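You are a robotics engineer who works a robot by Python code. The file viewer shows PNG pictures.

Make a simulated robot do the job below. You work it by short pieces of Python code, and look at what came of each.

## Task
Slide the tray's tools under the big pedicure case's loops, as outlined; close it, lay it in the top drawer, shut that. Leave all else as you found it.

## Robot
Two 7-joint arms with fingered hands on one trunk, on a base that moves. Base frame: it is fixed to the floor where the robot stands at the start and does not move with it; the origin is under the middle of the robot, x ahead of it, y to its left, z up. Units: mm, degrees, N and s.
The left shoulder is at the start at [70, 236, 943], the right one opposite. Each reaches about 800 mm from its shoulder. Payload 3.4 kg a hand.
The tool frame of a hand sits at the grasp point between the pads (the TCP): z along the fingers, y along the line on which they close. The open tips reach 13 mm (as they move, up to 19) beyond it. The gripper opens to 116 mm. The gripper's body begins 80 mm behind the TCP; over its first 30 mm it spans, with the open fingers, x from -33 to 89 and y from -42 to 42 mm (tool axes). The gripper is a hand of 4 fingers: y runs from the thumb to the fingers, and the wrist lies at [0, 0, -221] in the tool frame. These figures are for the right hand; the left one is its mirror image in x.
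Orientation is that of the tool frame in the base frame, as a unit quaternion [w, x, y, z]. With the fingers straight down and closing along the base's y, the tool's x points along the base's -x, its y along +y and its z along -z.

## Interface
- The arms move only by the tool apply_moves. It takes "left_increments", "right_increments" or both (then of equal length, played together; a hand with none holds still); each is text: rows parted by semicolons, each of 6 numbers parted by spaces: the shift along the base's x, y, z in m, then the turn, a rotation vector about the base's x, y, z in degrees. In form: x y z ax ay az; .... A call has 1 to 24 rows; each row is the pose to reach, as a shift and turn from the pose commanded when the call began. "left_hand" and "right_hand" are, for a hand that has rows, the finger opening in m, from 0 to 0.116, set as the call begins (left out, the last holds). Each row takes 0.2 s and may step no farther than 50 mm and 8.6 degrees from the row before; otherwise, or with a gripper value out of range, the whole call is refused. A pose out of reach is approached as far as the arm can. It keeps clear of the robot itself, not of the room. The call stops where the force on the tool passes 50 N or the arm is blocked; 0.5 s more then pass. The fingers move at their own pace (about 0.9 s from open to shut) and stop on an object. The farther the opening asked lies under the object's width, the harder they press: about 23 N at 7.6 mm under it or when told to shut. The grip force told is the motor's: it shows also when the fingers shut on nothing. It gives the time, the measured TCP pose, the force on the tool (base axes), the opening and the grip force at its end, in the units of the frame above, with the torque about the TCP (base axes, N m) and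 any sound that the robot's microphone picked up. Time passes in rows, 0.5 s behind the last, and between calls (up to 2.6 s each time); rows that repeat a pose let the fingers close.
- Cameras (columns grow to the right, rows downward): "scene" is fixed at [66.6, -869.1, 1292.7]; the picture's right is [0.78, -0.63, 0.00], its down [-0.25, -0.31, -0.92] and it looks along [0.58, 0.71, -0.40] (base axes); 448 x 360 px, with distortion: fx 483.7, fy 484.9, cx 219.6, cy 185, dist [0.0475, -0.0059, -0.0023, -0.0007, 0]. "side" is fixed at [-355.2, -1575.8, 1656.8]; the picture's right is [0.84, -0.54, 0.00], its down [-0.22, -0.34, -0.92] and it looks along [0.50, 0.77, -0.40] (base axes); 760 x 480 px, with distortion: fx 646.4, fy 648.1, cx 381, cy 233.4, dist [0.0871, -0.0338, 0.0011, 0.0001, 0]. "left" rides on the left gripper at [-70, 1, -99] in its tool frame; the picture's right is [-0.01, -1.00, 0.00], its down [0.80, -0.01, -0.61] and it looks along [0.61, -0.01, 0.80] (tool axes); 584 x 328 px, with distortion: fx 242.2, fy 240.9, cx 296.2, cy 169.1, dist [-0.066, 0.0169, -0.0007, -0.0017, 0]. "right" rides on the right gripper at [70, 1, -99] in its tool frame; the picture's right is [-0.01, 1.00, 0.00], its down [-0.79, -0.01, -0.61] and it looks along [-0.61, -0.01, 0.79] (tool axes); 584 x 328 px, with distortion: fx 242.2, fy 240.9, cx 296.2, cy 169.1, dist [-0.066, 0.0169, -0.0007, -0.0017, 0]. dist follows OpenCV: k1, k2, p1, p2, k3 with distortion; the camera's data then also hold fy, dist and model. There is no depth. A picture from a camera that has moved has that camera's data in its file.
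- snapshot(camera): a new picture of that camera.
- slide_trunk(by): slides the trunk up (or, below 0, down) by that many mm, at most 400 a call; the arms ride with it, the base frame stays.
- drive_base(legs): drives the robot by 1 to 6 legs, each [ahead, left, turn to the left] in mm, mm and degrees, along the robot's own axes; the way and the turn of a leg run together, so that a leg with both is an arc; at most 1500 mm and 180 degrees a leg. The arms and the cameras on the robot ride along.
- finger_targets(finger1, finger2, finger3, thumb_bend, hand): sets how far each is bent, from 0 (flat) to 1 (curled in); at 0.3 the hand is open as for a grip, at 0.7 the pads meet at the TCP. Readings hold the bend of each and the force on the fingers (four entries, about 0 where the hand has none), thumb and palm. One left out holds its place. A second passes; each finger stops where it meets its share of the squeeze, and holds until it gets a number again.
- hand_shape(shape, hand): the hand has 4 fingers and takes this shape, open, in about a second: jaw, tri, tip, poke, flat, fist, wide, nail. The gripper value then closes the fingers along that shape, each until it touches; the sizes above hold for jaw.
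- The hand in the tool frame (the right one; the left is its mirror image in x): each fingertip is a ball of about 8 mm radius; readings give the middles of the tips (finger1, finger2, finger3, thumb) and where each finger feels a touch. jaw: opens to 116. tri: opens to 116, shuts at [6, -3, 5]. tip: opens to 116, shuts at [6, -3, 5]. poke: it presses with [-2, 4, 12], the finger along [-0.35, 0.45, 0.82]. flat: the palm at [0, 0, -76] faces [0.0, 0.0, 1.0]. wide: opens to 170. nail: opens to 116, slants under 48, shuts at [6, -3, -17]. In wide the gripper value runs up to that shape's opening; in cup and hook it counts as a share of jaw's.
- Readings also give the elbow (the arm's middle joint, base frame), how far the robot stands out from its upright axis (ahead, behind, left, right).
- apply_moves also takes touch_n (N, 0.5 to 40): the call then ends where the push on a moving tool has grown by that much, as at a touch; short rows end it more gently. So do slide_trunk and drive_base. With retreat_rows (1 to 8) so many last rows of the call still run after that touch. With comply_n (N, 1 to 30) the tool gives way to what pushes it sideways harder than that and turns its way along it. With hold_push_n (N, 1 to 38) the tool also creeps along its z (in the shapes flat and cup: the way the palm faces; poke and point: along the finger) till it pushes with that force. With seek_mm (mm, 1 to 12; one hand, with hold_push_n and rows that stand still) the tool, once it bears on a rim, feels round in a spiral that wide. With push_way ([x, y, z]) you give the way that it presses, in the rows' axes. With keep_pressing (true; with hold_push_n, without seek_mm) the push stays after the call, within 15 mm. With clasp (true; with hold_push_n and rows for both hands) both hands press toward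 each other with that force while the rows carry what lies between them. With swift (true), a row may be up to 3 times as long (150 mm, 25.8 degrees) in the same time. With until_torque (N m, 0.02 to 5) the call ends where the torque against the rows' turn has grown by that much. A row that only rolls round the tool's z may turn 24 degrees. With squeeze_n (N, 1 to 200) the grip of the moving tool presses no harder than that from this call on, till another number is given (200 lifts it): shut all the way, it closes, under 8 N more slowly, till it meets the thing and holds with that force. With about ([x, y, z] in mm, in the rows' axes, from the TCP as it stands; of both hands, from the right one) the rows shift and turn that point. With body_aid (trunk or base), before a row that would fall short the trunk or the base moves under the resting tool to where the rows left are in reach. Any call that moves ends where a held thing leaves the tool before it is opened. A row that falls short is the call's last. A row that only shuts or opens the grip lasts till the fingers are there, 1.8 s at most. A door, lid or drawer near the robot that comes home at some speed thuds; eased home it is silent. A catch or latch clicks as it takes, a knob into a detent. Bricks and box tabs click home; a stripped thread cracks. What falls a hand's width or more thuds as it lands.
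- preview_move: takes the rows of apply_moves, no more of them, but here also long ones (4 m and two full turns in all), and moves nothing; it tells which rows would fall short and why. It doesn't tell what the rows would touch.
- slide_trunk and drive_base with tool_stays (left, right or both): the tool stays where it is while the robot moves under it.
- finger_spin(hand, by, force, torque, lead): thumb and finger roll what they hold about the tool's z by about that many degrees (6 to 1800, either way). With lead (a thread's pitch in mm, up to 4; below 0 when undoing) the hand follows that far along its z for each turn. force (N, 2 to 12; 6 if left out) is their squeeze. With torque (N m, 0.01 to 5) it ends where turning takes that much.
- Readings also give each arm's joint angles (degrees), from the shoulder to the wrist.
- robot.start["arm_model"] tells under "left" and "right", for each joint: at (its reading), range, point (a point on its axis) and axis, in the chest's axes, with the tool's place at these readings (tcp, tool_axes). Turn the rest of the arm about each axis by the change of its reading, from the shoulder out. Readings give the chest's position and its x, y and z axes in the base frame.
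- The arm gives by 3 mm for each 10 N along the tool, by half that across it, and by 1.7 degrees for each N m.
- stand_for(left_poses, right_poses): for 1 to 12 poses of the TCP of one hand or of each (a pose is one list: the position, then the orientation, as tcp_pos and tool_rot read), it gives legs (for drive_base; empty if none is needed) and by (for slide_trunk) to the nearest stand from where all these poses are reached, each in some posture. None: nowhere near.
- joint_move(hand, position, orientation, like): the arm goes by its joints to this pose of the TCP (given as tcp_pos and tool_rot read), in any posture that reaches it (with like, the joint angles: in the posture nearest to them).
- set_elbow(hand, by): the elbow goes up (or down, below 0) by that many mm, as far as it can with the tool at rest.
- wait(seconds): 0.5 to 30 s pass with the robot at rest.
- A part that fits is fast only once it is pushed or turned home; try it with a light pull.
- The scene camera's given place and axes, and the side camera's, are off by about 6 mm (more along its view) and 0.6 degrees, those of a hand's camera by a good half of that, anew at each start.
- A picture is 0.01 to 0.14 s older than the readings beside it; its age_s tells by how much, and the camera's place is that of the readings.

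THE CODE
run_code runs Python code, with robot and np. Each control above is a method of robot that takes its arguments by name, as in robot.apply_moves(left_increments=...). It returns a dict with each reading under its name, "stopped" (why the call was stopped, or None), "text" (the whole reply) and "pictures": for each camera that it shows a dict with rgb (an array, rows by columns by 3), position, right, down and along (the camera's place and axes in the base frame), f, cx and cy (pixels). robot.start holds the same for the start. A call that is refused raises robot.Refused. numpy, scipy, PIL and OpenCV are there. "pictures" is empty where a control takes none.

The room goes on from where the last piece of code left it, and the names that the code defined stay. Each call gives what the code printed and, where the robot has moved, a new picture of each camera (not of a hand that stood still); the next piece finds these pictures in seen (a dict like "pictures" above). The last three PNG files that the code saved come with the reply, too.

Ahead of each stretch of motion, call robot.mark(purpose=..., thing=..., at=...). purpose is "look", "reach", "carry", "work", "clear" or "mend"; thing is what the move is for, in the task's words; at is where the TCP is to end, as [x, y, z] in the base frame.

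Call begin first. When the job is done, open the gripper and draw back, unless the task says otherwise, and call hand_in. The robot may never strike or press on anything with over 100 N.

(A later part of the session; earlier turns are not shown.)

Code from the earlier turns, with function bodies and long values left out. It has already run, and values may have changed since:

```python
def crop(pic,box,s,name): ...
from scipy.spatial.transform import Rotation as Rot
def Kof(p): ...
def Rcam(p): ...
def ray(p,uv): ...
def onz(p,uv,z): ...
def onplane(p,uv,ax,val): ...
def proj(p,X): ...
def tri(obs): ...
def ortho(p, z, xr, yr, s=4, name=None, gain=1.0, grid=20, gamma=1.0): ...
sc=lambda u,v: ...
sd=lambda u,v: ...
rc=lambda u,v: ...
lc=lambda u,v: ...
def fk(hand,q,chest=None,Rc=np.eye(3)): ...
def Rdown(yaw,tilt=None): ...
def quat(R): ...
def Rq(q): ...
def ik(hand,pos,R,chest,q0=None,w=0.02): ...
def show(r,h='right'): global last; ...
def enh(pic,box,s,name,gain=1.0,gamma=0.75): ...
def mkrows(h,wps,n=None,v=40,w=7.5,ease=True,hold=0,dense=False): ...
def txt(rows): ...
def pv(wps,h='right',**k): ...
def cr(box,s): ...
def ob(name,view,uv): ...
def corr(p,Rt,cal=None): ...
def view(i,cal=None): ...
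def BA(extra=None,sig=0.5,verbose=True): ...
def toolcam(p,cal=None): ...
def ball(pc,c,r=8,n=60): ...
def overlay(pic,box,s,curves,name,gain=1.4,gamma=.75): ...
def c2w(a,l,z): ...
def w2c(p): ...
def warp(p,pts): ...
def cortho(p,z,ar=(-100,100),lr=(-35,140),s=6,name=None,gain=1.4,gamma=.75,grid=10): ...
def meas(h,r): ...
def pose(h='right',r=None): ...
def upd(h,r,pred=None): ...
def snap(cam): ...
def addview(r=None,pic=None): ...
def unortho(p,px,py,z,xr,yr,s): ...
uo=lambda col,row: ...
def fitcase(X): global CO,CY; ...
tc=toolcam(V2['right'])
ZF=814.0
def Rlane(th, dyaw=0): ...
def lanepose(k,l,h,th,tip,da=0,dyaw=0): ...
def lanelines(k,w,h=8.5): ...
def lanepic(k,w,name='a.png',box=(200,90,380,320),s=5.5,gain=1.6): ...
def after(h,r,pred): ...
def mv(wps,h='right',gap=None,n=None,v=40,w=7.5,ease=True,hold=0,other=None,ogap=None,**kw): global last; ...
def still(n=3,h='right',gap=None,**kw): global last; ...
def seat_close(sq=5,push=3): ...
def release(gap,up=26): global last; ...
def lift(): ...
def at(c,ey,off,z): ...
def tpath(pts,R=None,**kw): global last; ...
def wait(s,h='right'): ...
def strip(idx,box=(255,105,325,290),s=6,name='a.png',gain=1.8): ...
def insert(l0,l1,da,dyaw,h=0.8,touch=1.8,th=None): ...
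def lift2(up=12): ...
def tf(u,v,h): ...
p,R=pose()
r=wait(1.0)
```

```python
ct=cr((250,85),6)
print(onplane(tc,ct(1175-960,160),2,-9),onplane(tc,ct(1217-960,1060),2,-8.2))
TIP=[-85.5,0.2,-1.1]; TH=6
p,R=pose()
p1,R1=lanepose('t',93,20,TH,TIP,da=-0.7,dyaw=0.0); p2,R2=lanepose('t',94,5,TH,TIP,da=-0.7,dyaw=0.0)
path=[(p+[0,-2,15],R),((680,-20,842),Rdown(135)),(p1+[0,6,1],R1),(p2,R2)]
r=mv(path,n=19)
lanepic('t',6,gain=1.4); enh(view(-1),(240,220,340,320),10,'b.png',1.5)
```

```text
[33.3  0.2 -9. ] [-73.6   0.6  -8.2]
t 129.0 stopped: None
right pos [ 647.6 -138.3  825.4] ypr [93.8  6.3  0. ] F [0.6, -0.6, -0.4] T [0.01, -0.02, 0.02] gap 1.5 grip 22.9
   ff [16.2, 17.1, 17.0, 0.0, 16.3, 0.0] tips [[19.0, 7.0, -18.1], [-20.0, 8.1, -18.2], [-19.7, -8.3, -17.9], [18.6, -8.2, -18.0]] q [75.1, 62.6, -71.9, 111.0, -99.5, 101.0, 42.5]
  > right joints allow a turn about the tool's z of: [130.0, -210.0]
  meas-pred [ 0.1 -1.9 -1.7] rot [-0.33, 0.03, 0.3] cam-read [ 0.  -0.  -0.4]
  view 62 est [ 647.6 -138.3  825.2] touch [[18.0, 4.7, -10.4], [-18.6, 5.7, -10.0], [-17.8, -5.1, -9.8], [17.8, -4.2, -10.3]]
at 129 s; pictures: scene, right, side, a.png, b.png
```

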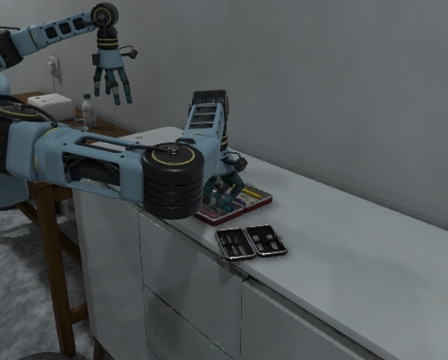

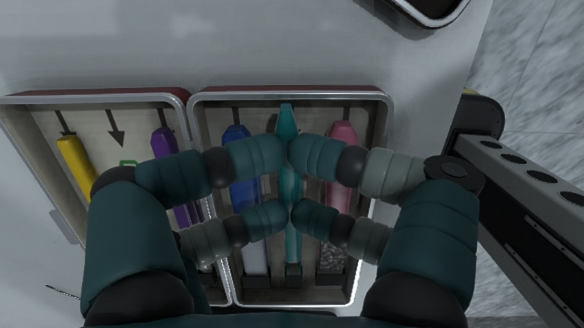

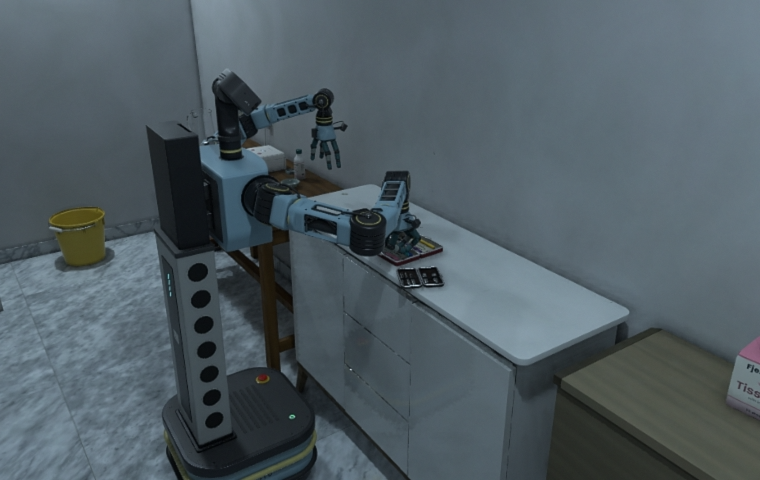

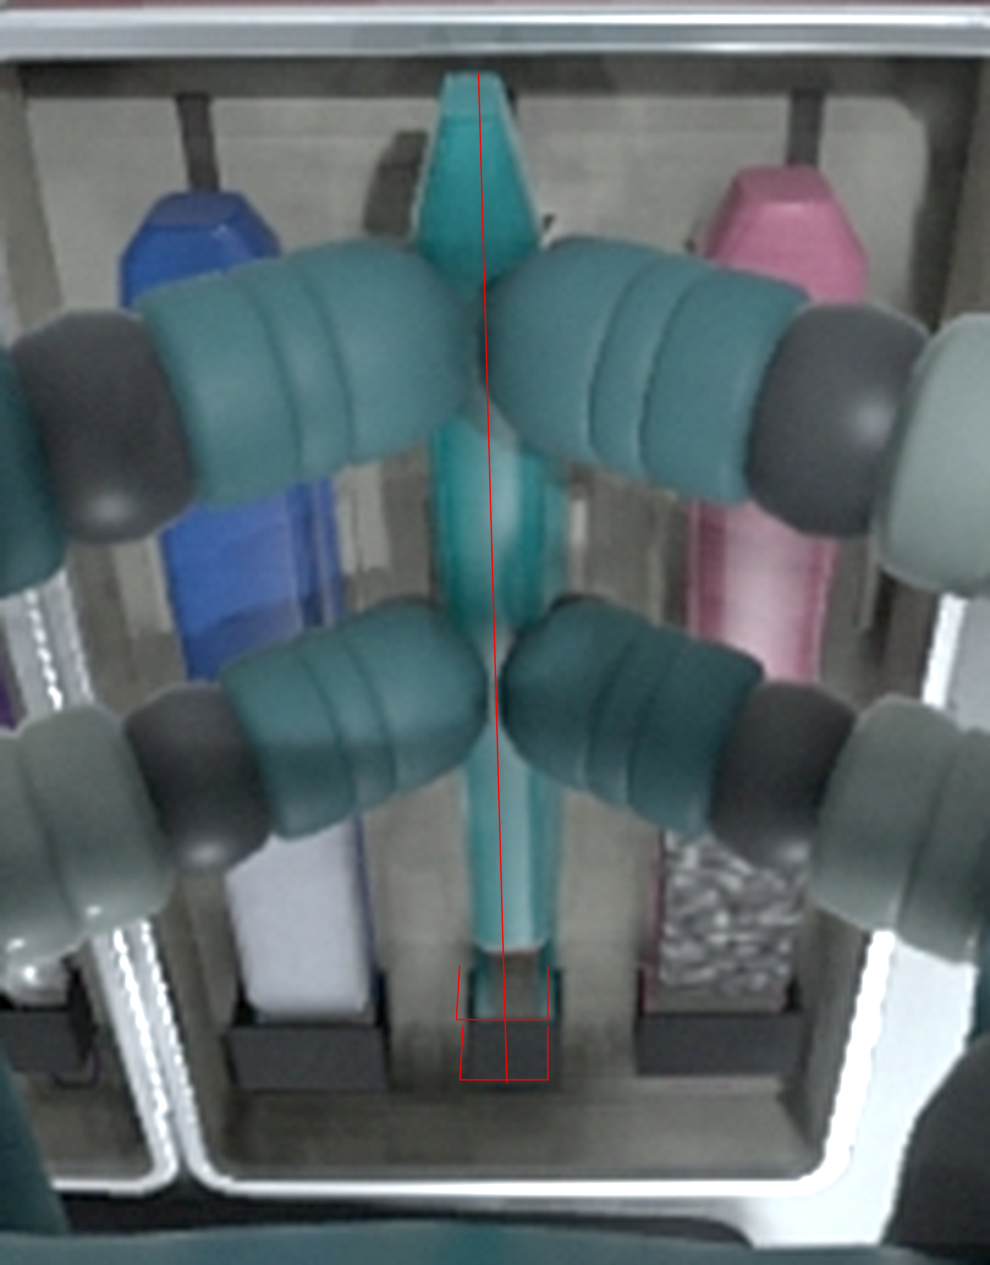

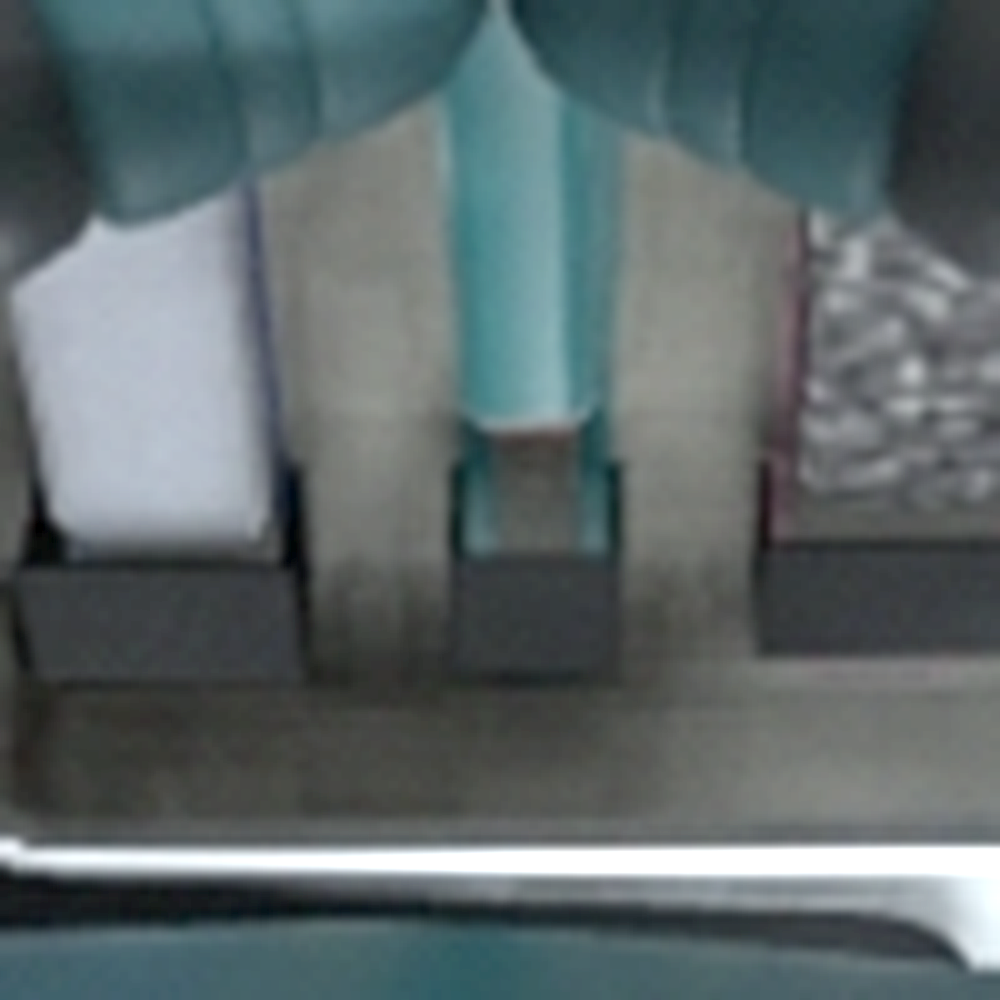

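```python
def insert2(steps,da,dyaw,touch=1.8):
    p,R=pose(); t=w2c(p+R@TIP); print('tip now',t)
    yaw=np.degrees(np.arctan2((R@[-1,0,0])[1],(R@[-1,0,0])[0]))+dyaw; w=[]
    for l,h,th in steps:
        Rn=Rdown(yaw)@Rot.from_euler('y',th,degrees=True).as_matrix(); w.append((c2w(t[0]+da,l,ZF+h)-Rn@TIP,Rn))
    r=mv(w,v=3.5,w=1.5,ease=False,touch_n=touch)
    p,R=pose(); print('tip',w2c(p+R@TIP)); return r
robot.mark(purpose='work',thing='the teal tool under its loop',at=[646,-122,817])
r=insert2([(98,1.2,5.5),(107.5,0.8,2.5)],-1.1,-0.25)
lanepic('t',6,gain=1.4); enh(view(-1),(240,220,340,320),10,'b.png',1.5)
```

```text
tip now [-47.5  92.1 816.9]
t 130.5 stopped: None
right pos [ 645.8 -122.2  817.6] ypr [93.3  2.7 -0.3] F [0.3, -0.6, -0.1] T [0.01, -0.02, -0.03] gap 1.6 grip 23.8
   ff [16.2, 17.0, 17.1, 0.0, 16.2, 0.0] tips [[19.0, 7.0, -18.1], [-20.0, 8.1, -18.2], [-19.7, -8.3, -17.9], [18.6, -8.2, -18.0]] q [73.9, 62.7, -72.3, 111.5, -97.8, 97.2, 43.8]
  > right joints allow a turn about the tool's z of: [130.0, -210.0]
  meas-pred [1.  0.9 0.3] rot [-0.17, -0.34, -0.24] cam-read [ 0.8 -0.5  0.2]
  view 63 est [ 645.8 -122.8  817.6] touch [[17.6, 4.4, -9.7], [-19.5, 5.3, -9.9], [-17.7, -5.0, -9.9], [18.0, -4.8, -9.9]]
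tip [-47.8 108.  814.8]
at 130 s; pictures: scene, right, side, a.png, b.png
```

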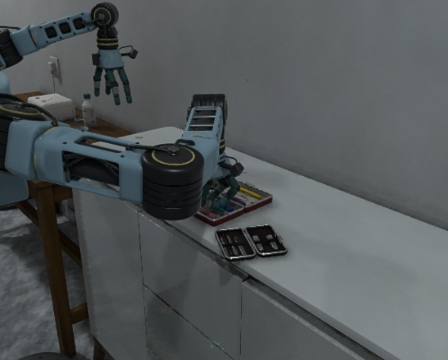

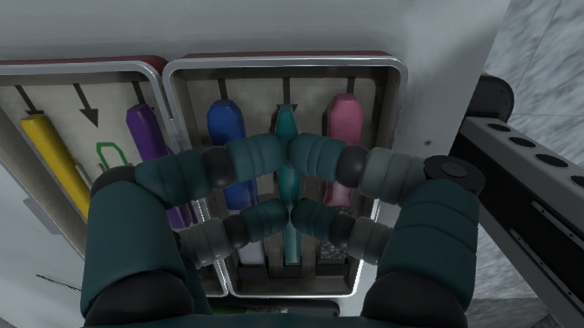

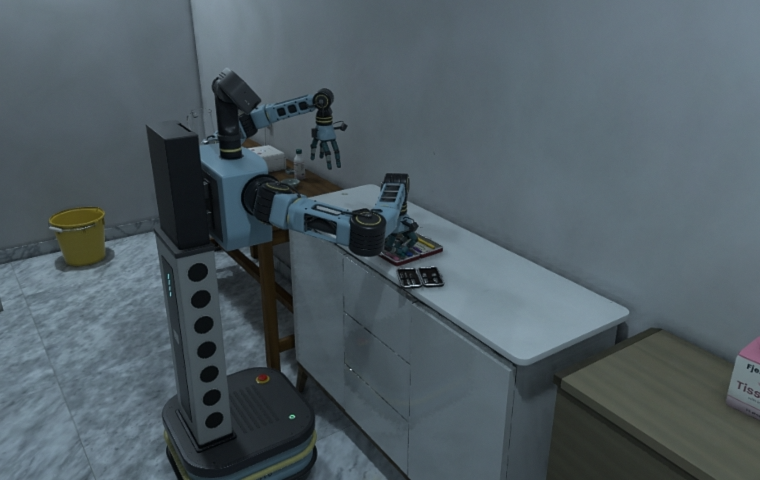

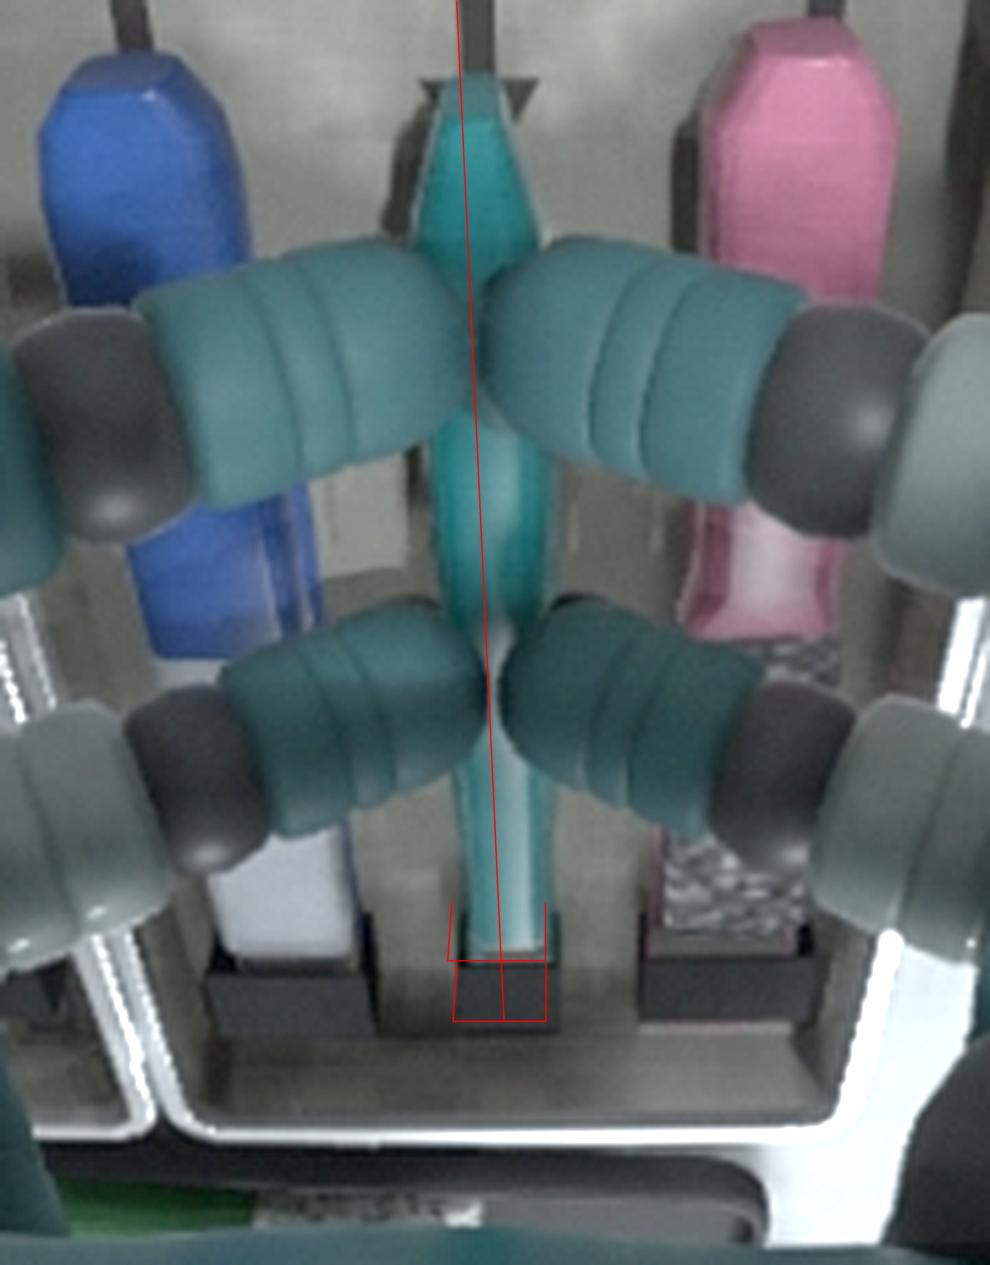

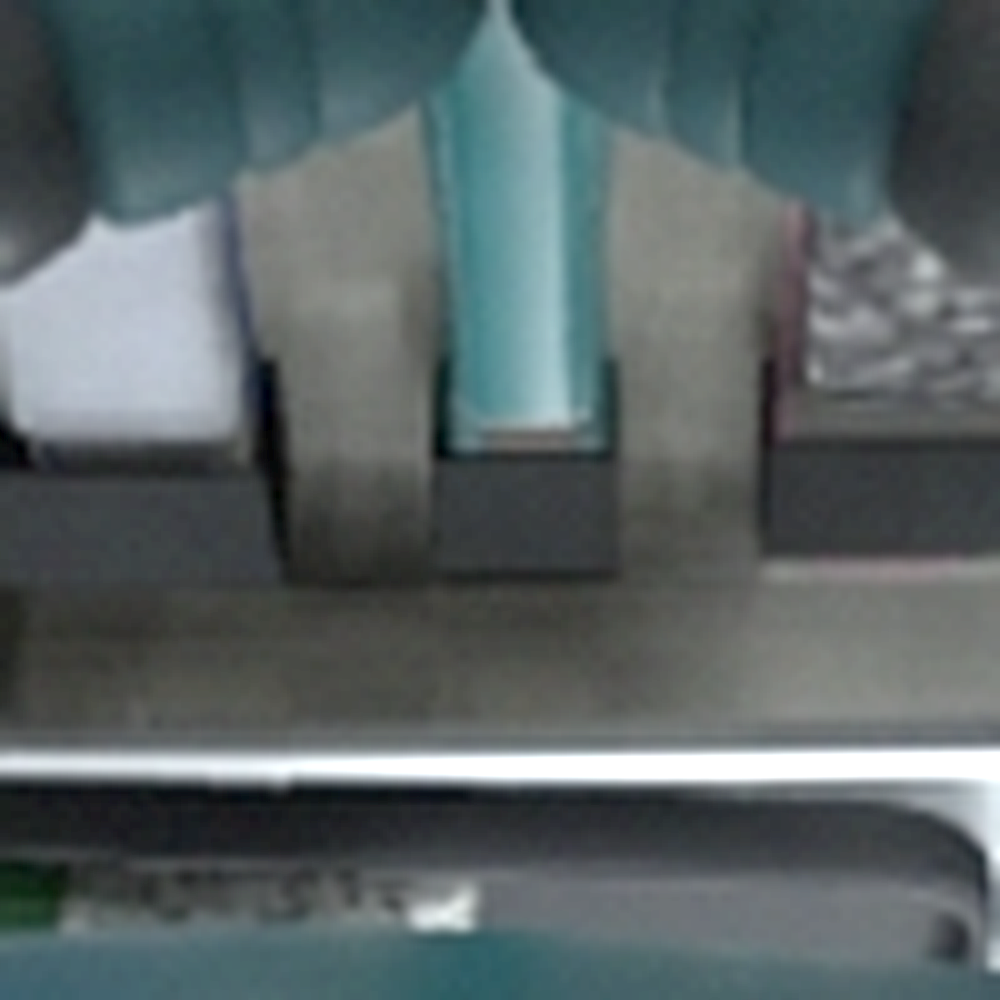

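```python
robot.mark(purpose='clear',thing='the teal tool',at=[646,-122,840])
release(10,up=22)
enh(view(-1),(100,30,440,300),4.2,'b.png',1.5)
robot.mark(purpose='reach',thing='the green tool on the tray',at=[730.5,33,810])
Rb=Rdown(177.5)
r=mv([((695,-30,846),Rdown(145)),((730.5,33,832),Rb),((730.5,33,816),Rb)],n=16,gap=16)
enh(view(-1),(140,60,440,300),5,'a.png',2.0)
```

```text
t 132.7 stopped: None
right pos [ 643.  -123.6  840.3] ypr [93.3  2.4 -0.3] F [0.1, 0.0, -0.5] T [0.0, 0.01, 0.0] gap 9.4 grip 0.1
   ff [0.0, 0.0, 0.0, 0.0, 0.0, 0.0] tips [[19.1, 13.5, -17.5], [-19.8, 13.4, -16.9], [-18.5, -12.8, -16.6], [18.6, -13.3, -17.0]] q [75.8, 62.9, -70.8, 112.0, -95.7, 99.9, 43.9]
  > right joints allow a turn about the tool's z of: [130.0, -210.0]
  meas-pred [-2.7  0.3  0.3] rot [0.17, -0.05, -0.1] cam-read [ 0.1  2.2 -0.8]
  view 64 est [ 643.1 -122.5  839.9] touch None
t 136.5 stopped: None
right pos [732.1  34.4 816.7] ypr [177.6  -0.2   0.1] F [-0.3, 0.5, 0.2] T [-0.06, 0.0, 0.0] gap 15.4 grip 0.1
   ff [0.1, 0.0, 0.1, 0.0, 0.1, 0.0] tips [[18.9, 15.4, -17.2], [-18.9, 16.1, -16.7], [-19.1, -15.6, -16.2], [18.4, -15.5, -16.4]] q [80.2, 27.8, -77.1, 81.6, -99.8, 96.9, -35.4]
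  > right joints allow a turn about the tool's z of: [210.0, -130.0]
  meas-pred [1.8 1.8 0.7] rot [-0.11, 0.23, 0.09] cam-read [ 0.4  0.7 -0. ]
  view 65 est [732.3  34.8 816.7] touch None
at 136 s; pictures: scene, right, side, b.png, a.png
```

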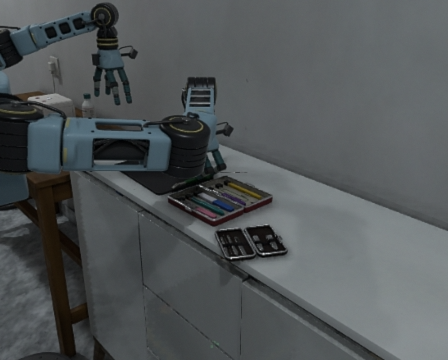

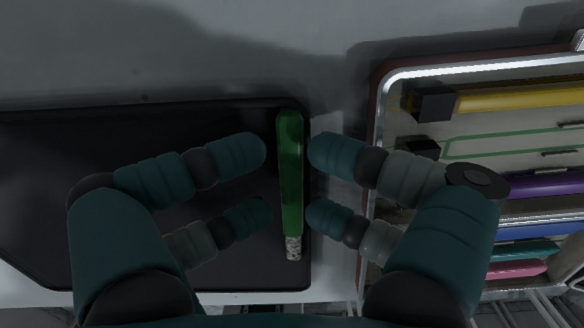

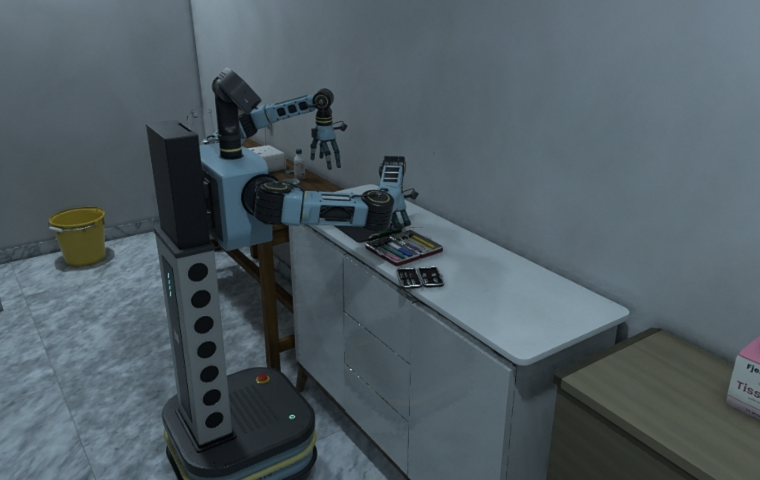

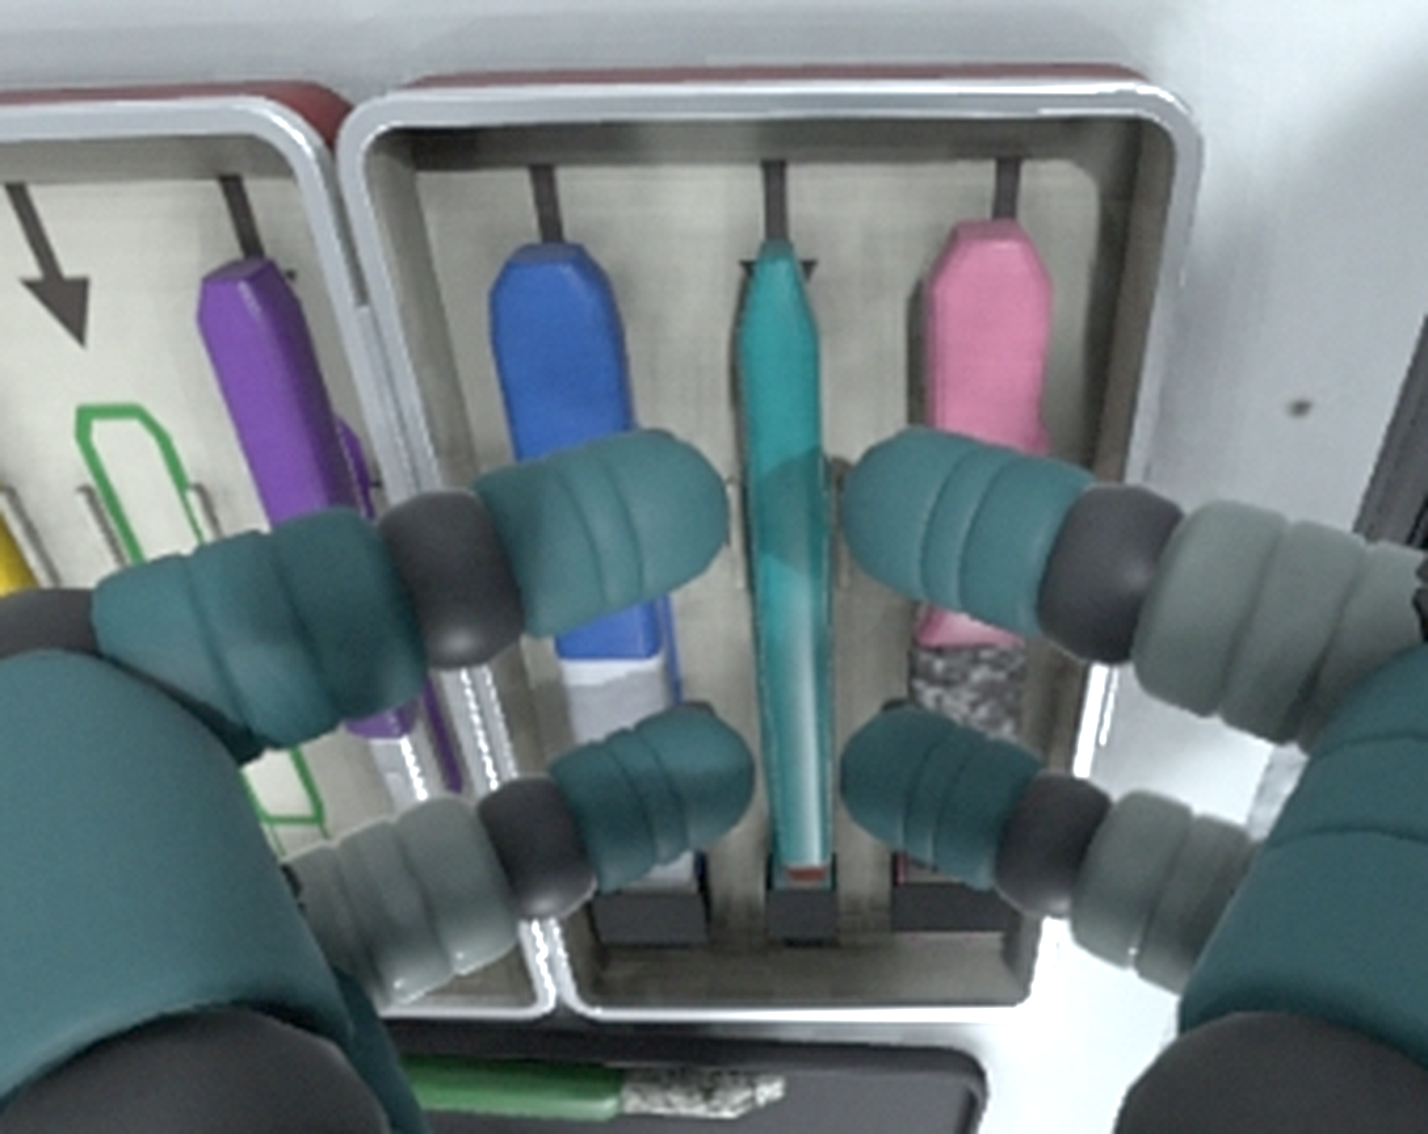

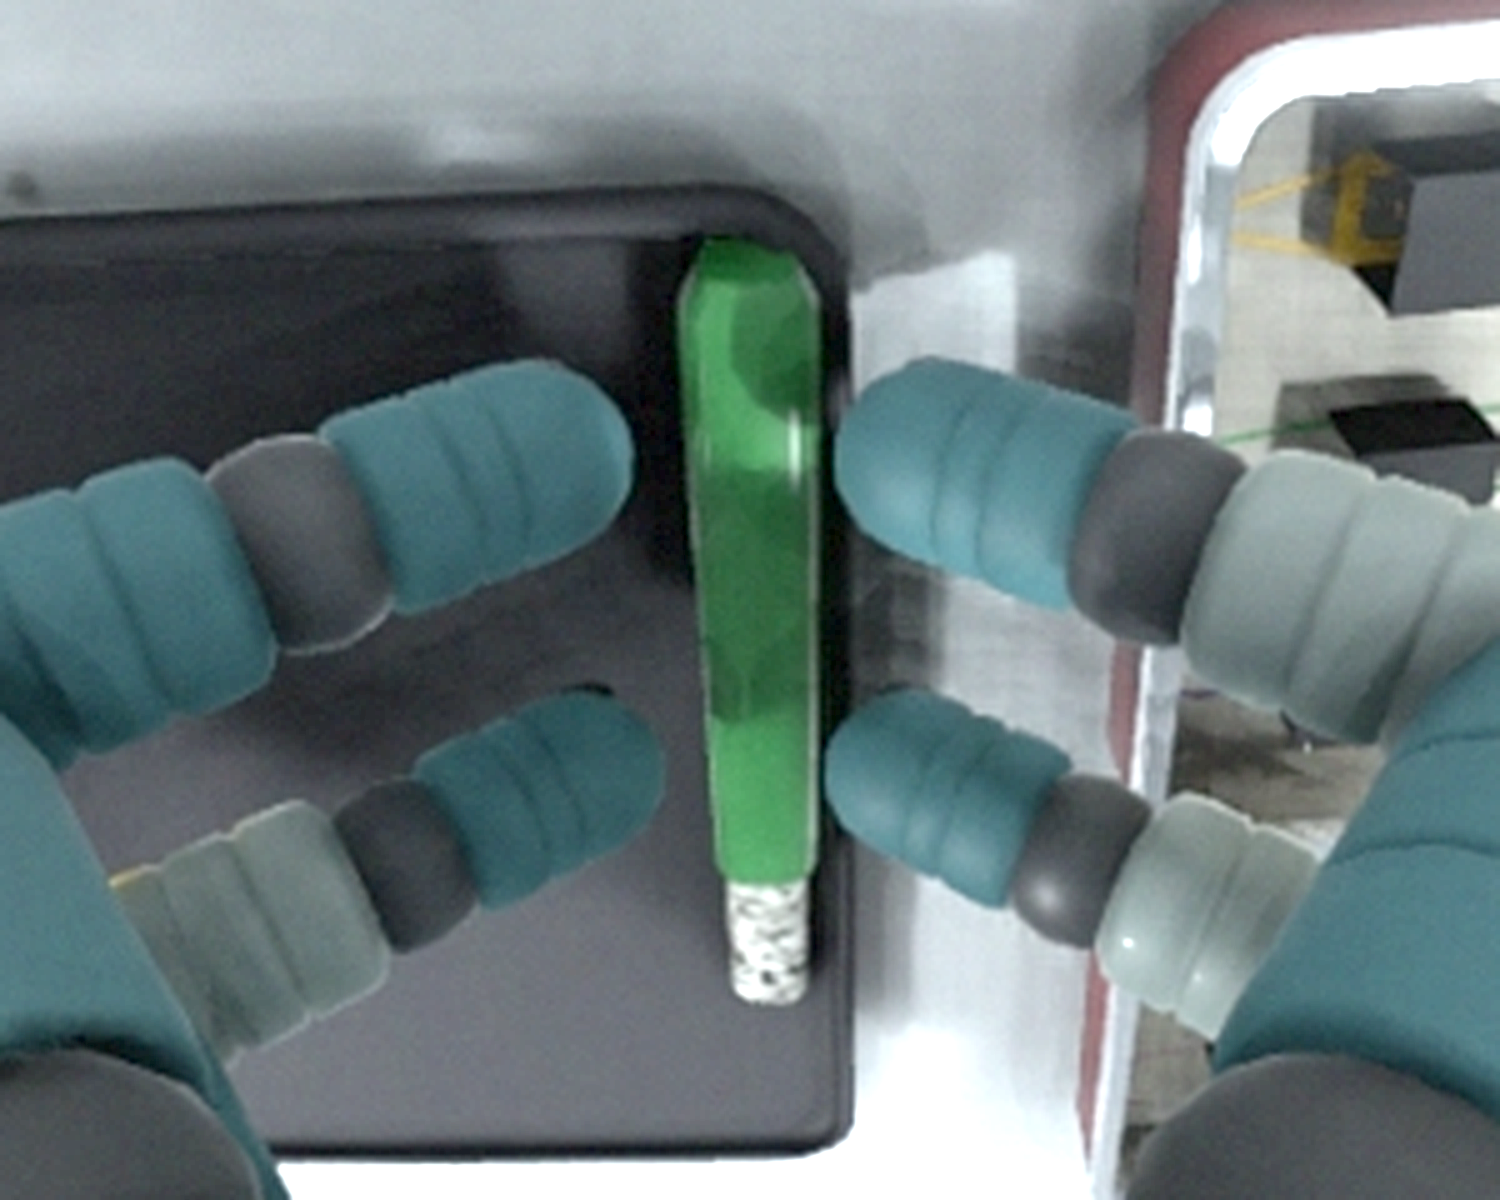

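```python
p,R=pose()
r=mv([((p[0]-1,p[1],809.8),None)],n=3,ease=False)
r=still(4,gap=0,squeeze_n=200)
```

```text
t 137.4 stopped: None
right pos [730.5  32.  811.2] ypr [177.5  -0.2   0.1] F [-0.8, -1.7, 0.5] T [0.03, 0.01, -0.03] gap 15.4 grip 0.0
   ff [0.1, 0.0, 0.0, 0.0, 0.0, 0.1] tips [[18.9, 15.4, -17.2], [-18.9, 16.1, -16.7], [-19.1, -15.6, -16.2], [18.4, -15.5, -16.4]] q [79.6, 28.1, -77.4, 82.0, -100.2, 96.3, -35.3]
  > right joints allow a turn about the tool's z of: [210.0, -130.0]
  meas-pred [-0.9 -2.2  1.8] rot [-0.0, -0.0, -0.11] cam-read [-0.2  1.2  0.8]
  view 66 est [730.4  32.6 811.6] touch None
t 139.1 stopped: None
right pos [729.7  32.8 811.2] ypr [177.5  -0.2   0.1] F [0.2, -0.6, 4.4] T [0.01, -0.01, -0.01] gap 3.4 grip 10.7
   ff [7.2, 6.5, 6.8, 0.0, 7.1, 0.0] tips [[19.0, 8.7, -19.0], [-18.3, 8.7, -18.2], [-18.7, -9.2, -17.4], [18.9, -9.2, -18.2]] q [79.6, 28.1, -77.3, 81.8, -100.2, 96.3, -35.5]
  > right joints allow a turn about the tool's z of: [210.0, -130.0]
  meas-pred [0.1 0.5 0.4] rot [0.0, 0.0, 0.0] cam-read [1.7 0.6 1.6]
  view 67 est [730.5  32.9 811.8] touch [[18.8, 6.2, -10.2], [-19.6, 5.8, -9.8], [-19.0, -5.9, -9.6], [17.6, -6.0, -10.3]]
  meanF [-0.01, 0.13, 2.19]
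at 139 s; pictures: scene, right, side
```

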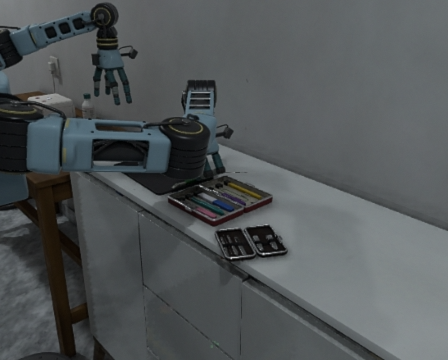

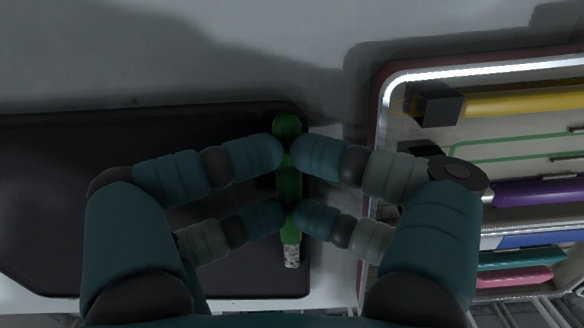

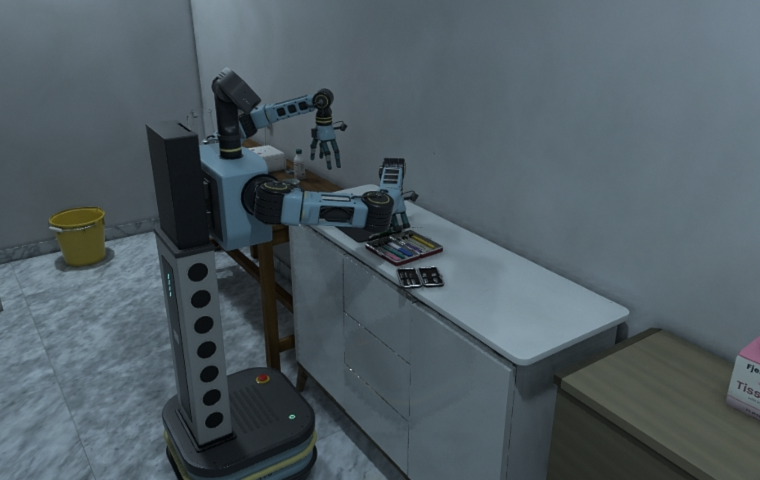

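```python
robot.mark(purpose='carry',thing='the green tool',at=[741,-135,826])
p,R=pose()
r=robot.apply_moves(right_increments=txt([[0,0,z/1000,0,0,0] for z in (0.7,1.6,3,5.5,10)]),right_hand=0.0,squeeze_n=200); show(r); after('right',r,(p+[0,0,10],R))
r=wait(1.0)
strip([-3,-2,-1],box=(250,85,330,290),gain=2.0)
```

```text
t 140.6 stopped: None
right pos [731.5  34.5 817.7] ypr [177.5  -0.2   0.1] F [0.7, -0.6, -0.7] T [-0.03, -0.01, -0.02] gap 3.1 grip 23.1
   ff [16.2, 17.5, 16.4, 0.0, 17.1, 0.0] tips [[19.0, 8.7, -19.0], [-18.3, 8.7, -18.2], [-18.7, -9.2, -17.4], [18.9, -9.2, -18.2]] q [80.3, 27.9, -77.0, 81.7, -99.7, 97.1, -35.3]
  > right joints allow a turn about the tool's z of: [210.0, -130.0]
  meas-pred [ 1.2  1.  -3.1] rot [0.0, 0.0, 0.0] cam-read [ 0.3 -1.2  2. ]
  view 68 est [731.7  33.9 818.7] touch [[18.6, 5.6, -9.6], [-17.4, 5.2, -9.8], [-19.1, -6.0, -9.9], [17.8, -6.5, -10.0]]
t 141.6 stopped: None
right pos [731.5  34.5 817.8] ypr [177.5  -0.2   0.1] F [-0.8, 0.0, 0.3] T [0.02, -0.04, 0.03] gap 3.1 grip 22.1
   ff [16.6, 17.9, 16.9, 0.1, 17.5, 0.0] tips [[19.0, 8.7, -19.0], [-18.3, 8.7, -18.2], [-18.7, -9.2, -17.4], [18.9, -9.2, -18.2]] q [80.3, 27.9, -77.0, 81.7, -99.7, 97.1, -35.3]
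  meas-pred [0.1 0.  0.1] rot [0.0, 0.0, 0.0] cam-read [ 0.4 -1.2  2. ]
  view 69 est [731.7  33.9 818.7] touch [[19.1, 6.4, -10.0], [-18.1, 6.2, -9.9], [-18.6, -5.9, -9.7], [18.1, -5.5, -10.4]]
  meanF [-0.06, 0.31, -0.27]
at 142 s; pictures: scene, right, side, a.png
```

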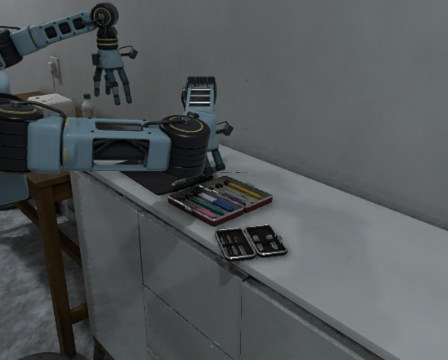

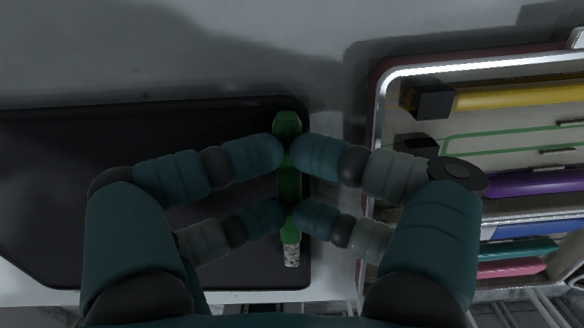

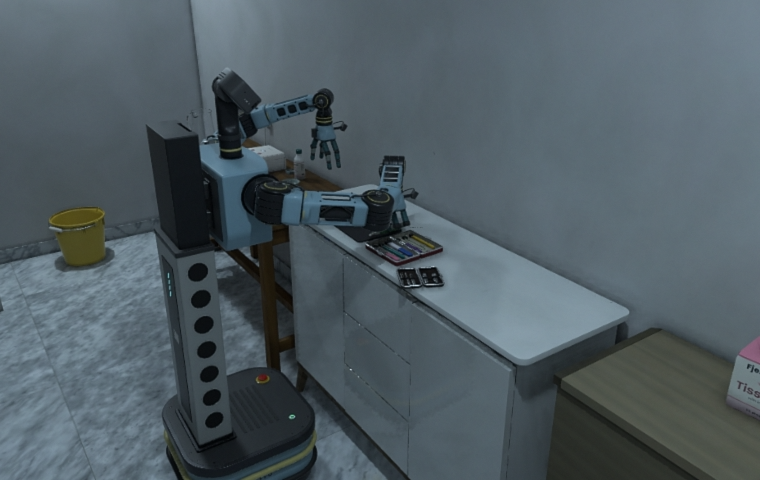

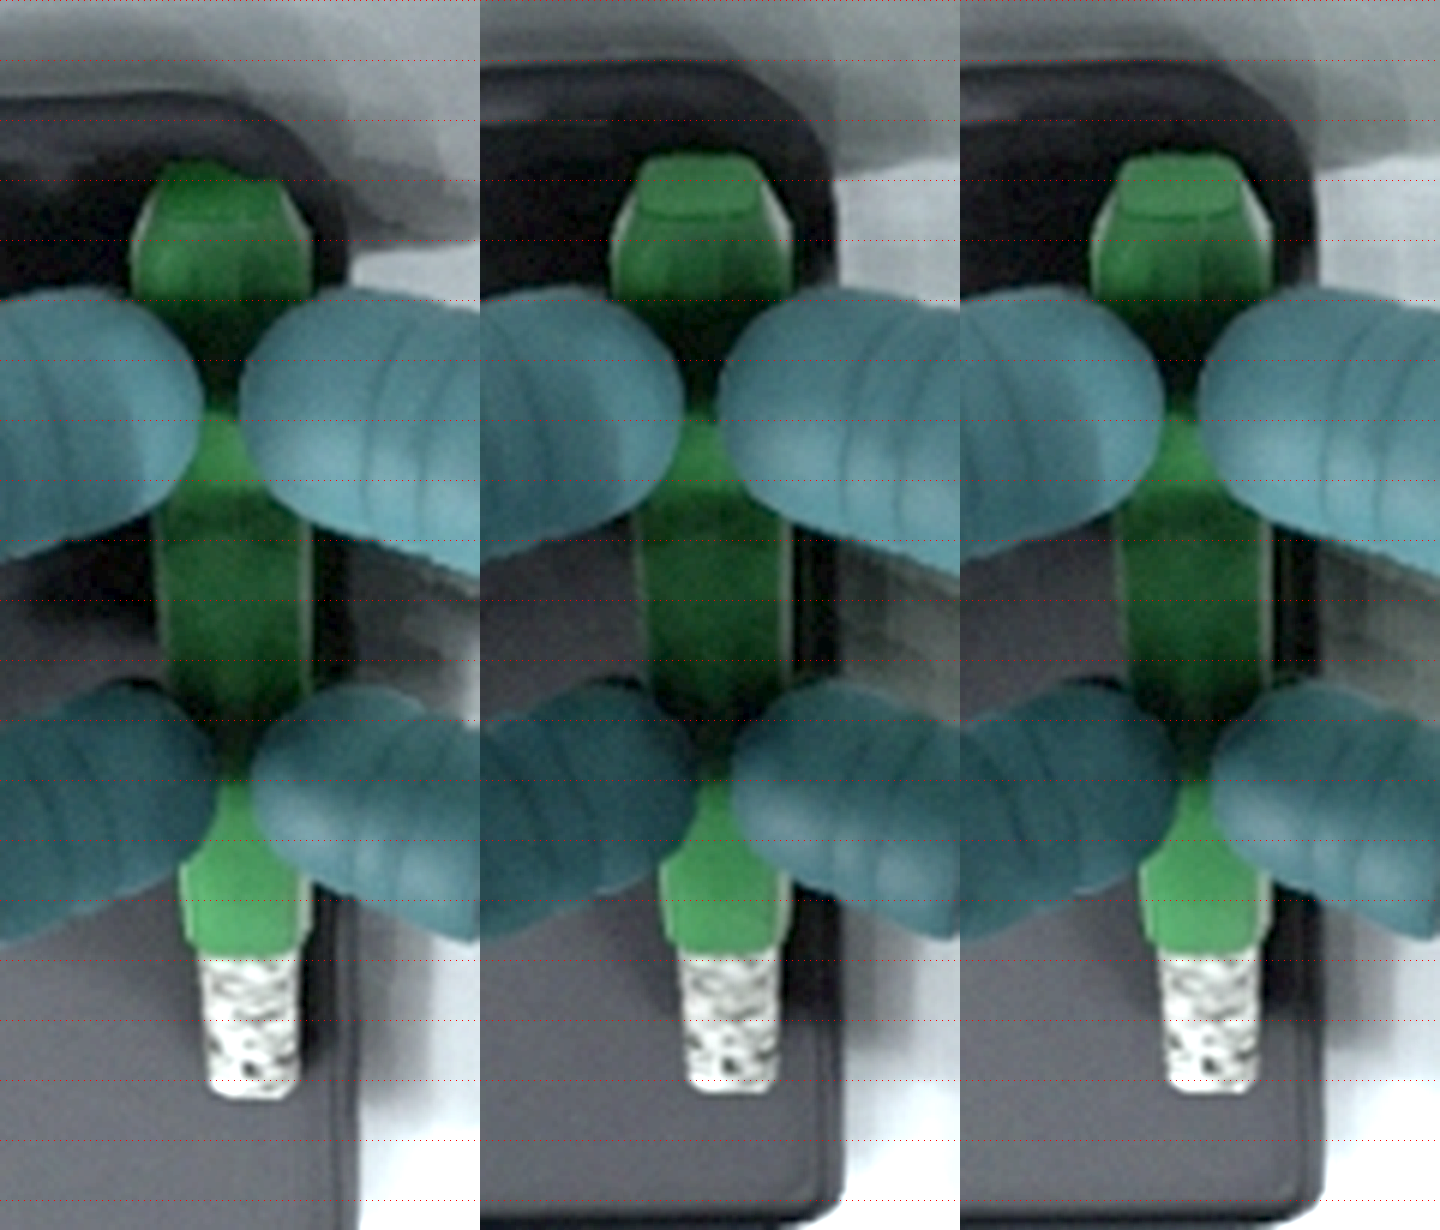

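```python
print(onplane(tc,ct(1178-960,218),2,-9.3),onplane(tc,ct(1212-960,1090),2,-8))
TIP=[-88.5,-0.2,-0.5]; TH=6
p,R=pose()
p1,R1=lanepose('g',93,20,TH,TIP,da=-0.3,dyaw=0.2); p2,R2=lanepose('g',94,5.5,TH,TIP,da=-0.3,dyaw=0.2)
path=[(p+[0,-2,16],R),((737,-40,842),Rdown(135)),(p1+[0,6,1],R1),(p2,R2)]
r=mv(path,n=18)
lanepic('g',6.5,gain=1.4); enh(view(-1),(240,220,340,320),10,'b.png',1.5)
```

```text
[29.2  0.3 -9.3] [-80.1  -0.2  -8. ]
t 145.8 stopped: None
right pos [ 738.5 -134.1  827.9] ypr [93.8  6.3  0.2] F [0.7, 0.0, -0.7] T [0.0, 0.01, 0.0] gap 3.1 grip 23.5
   ff [16.9, 18.9, 17.9, 0.1, 17.6, 0.0] tips [[19.0, 8.7, -19.0], [-18.3, 8.7, -18.2], [-18.7, -9.2, -17.4], [18.9, -9.2, -18.2]] q [78.9, 46.5, -73.3, 84.3, -103.9, 101.2, 31.4]
  > right joints allow a turn about the tool's z of: [140.0, -200.0]
  meas-pred [-1.5 -0.8  0.8] rot [-0.33, 0.19, 0.09] cam-read [ 1.2 -0.7  2.3]
  view 70 est [ 739.1 -134.5  829. ] touch [[18.8, 5.9, -10.3], [-18.1, 5.6, -10.6], [-19.1, -6.2, -9.8], [17.6, -6.0, -9.2]]
at 146 s; pictures: scene, right, side, a.png, b.png
```

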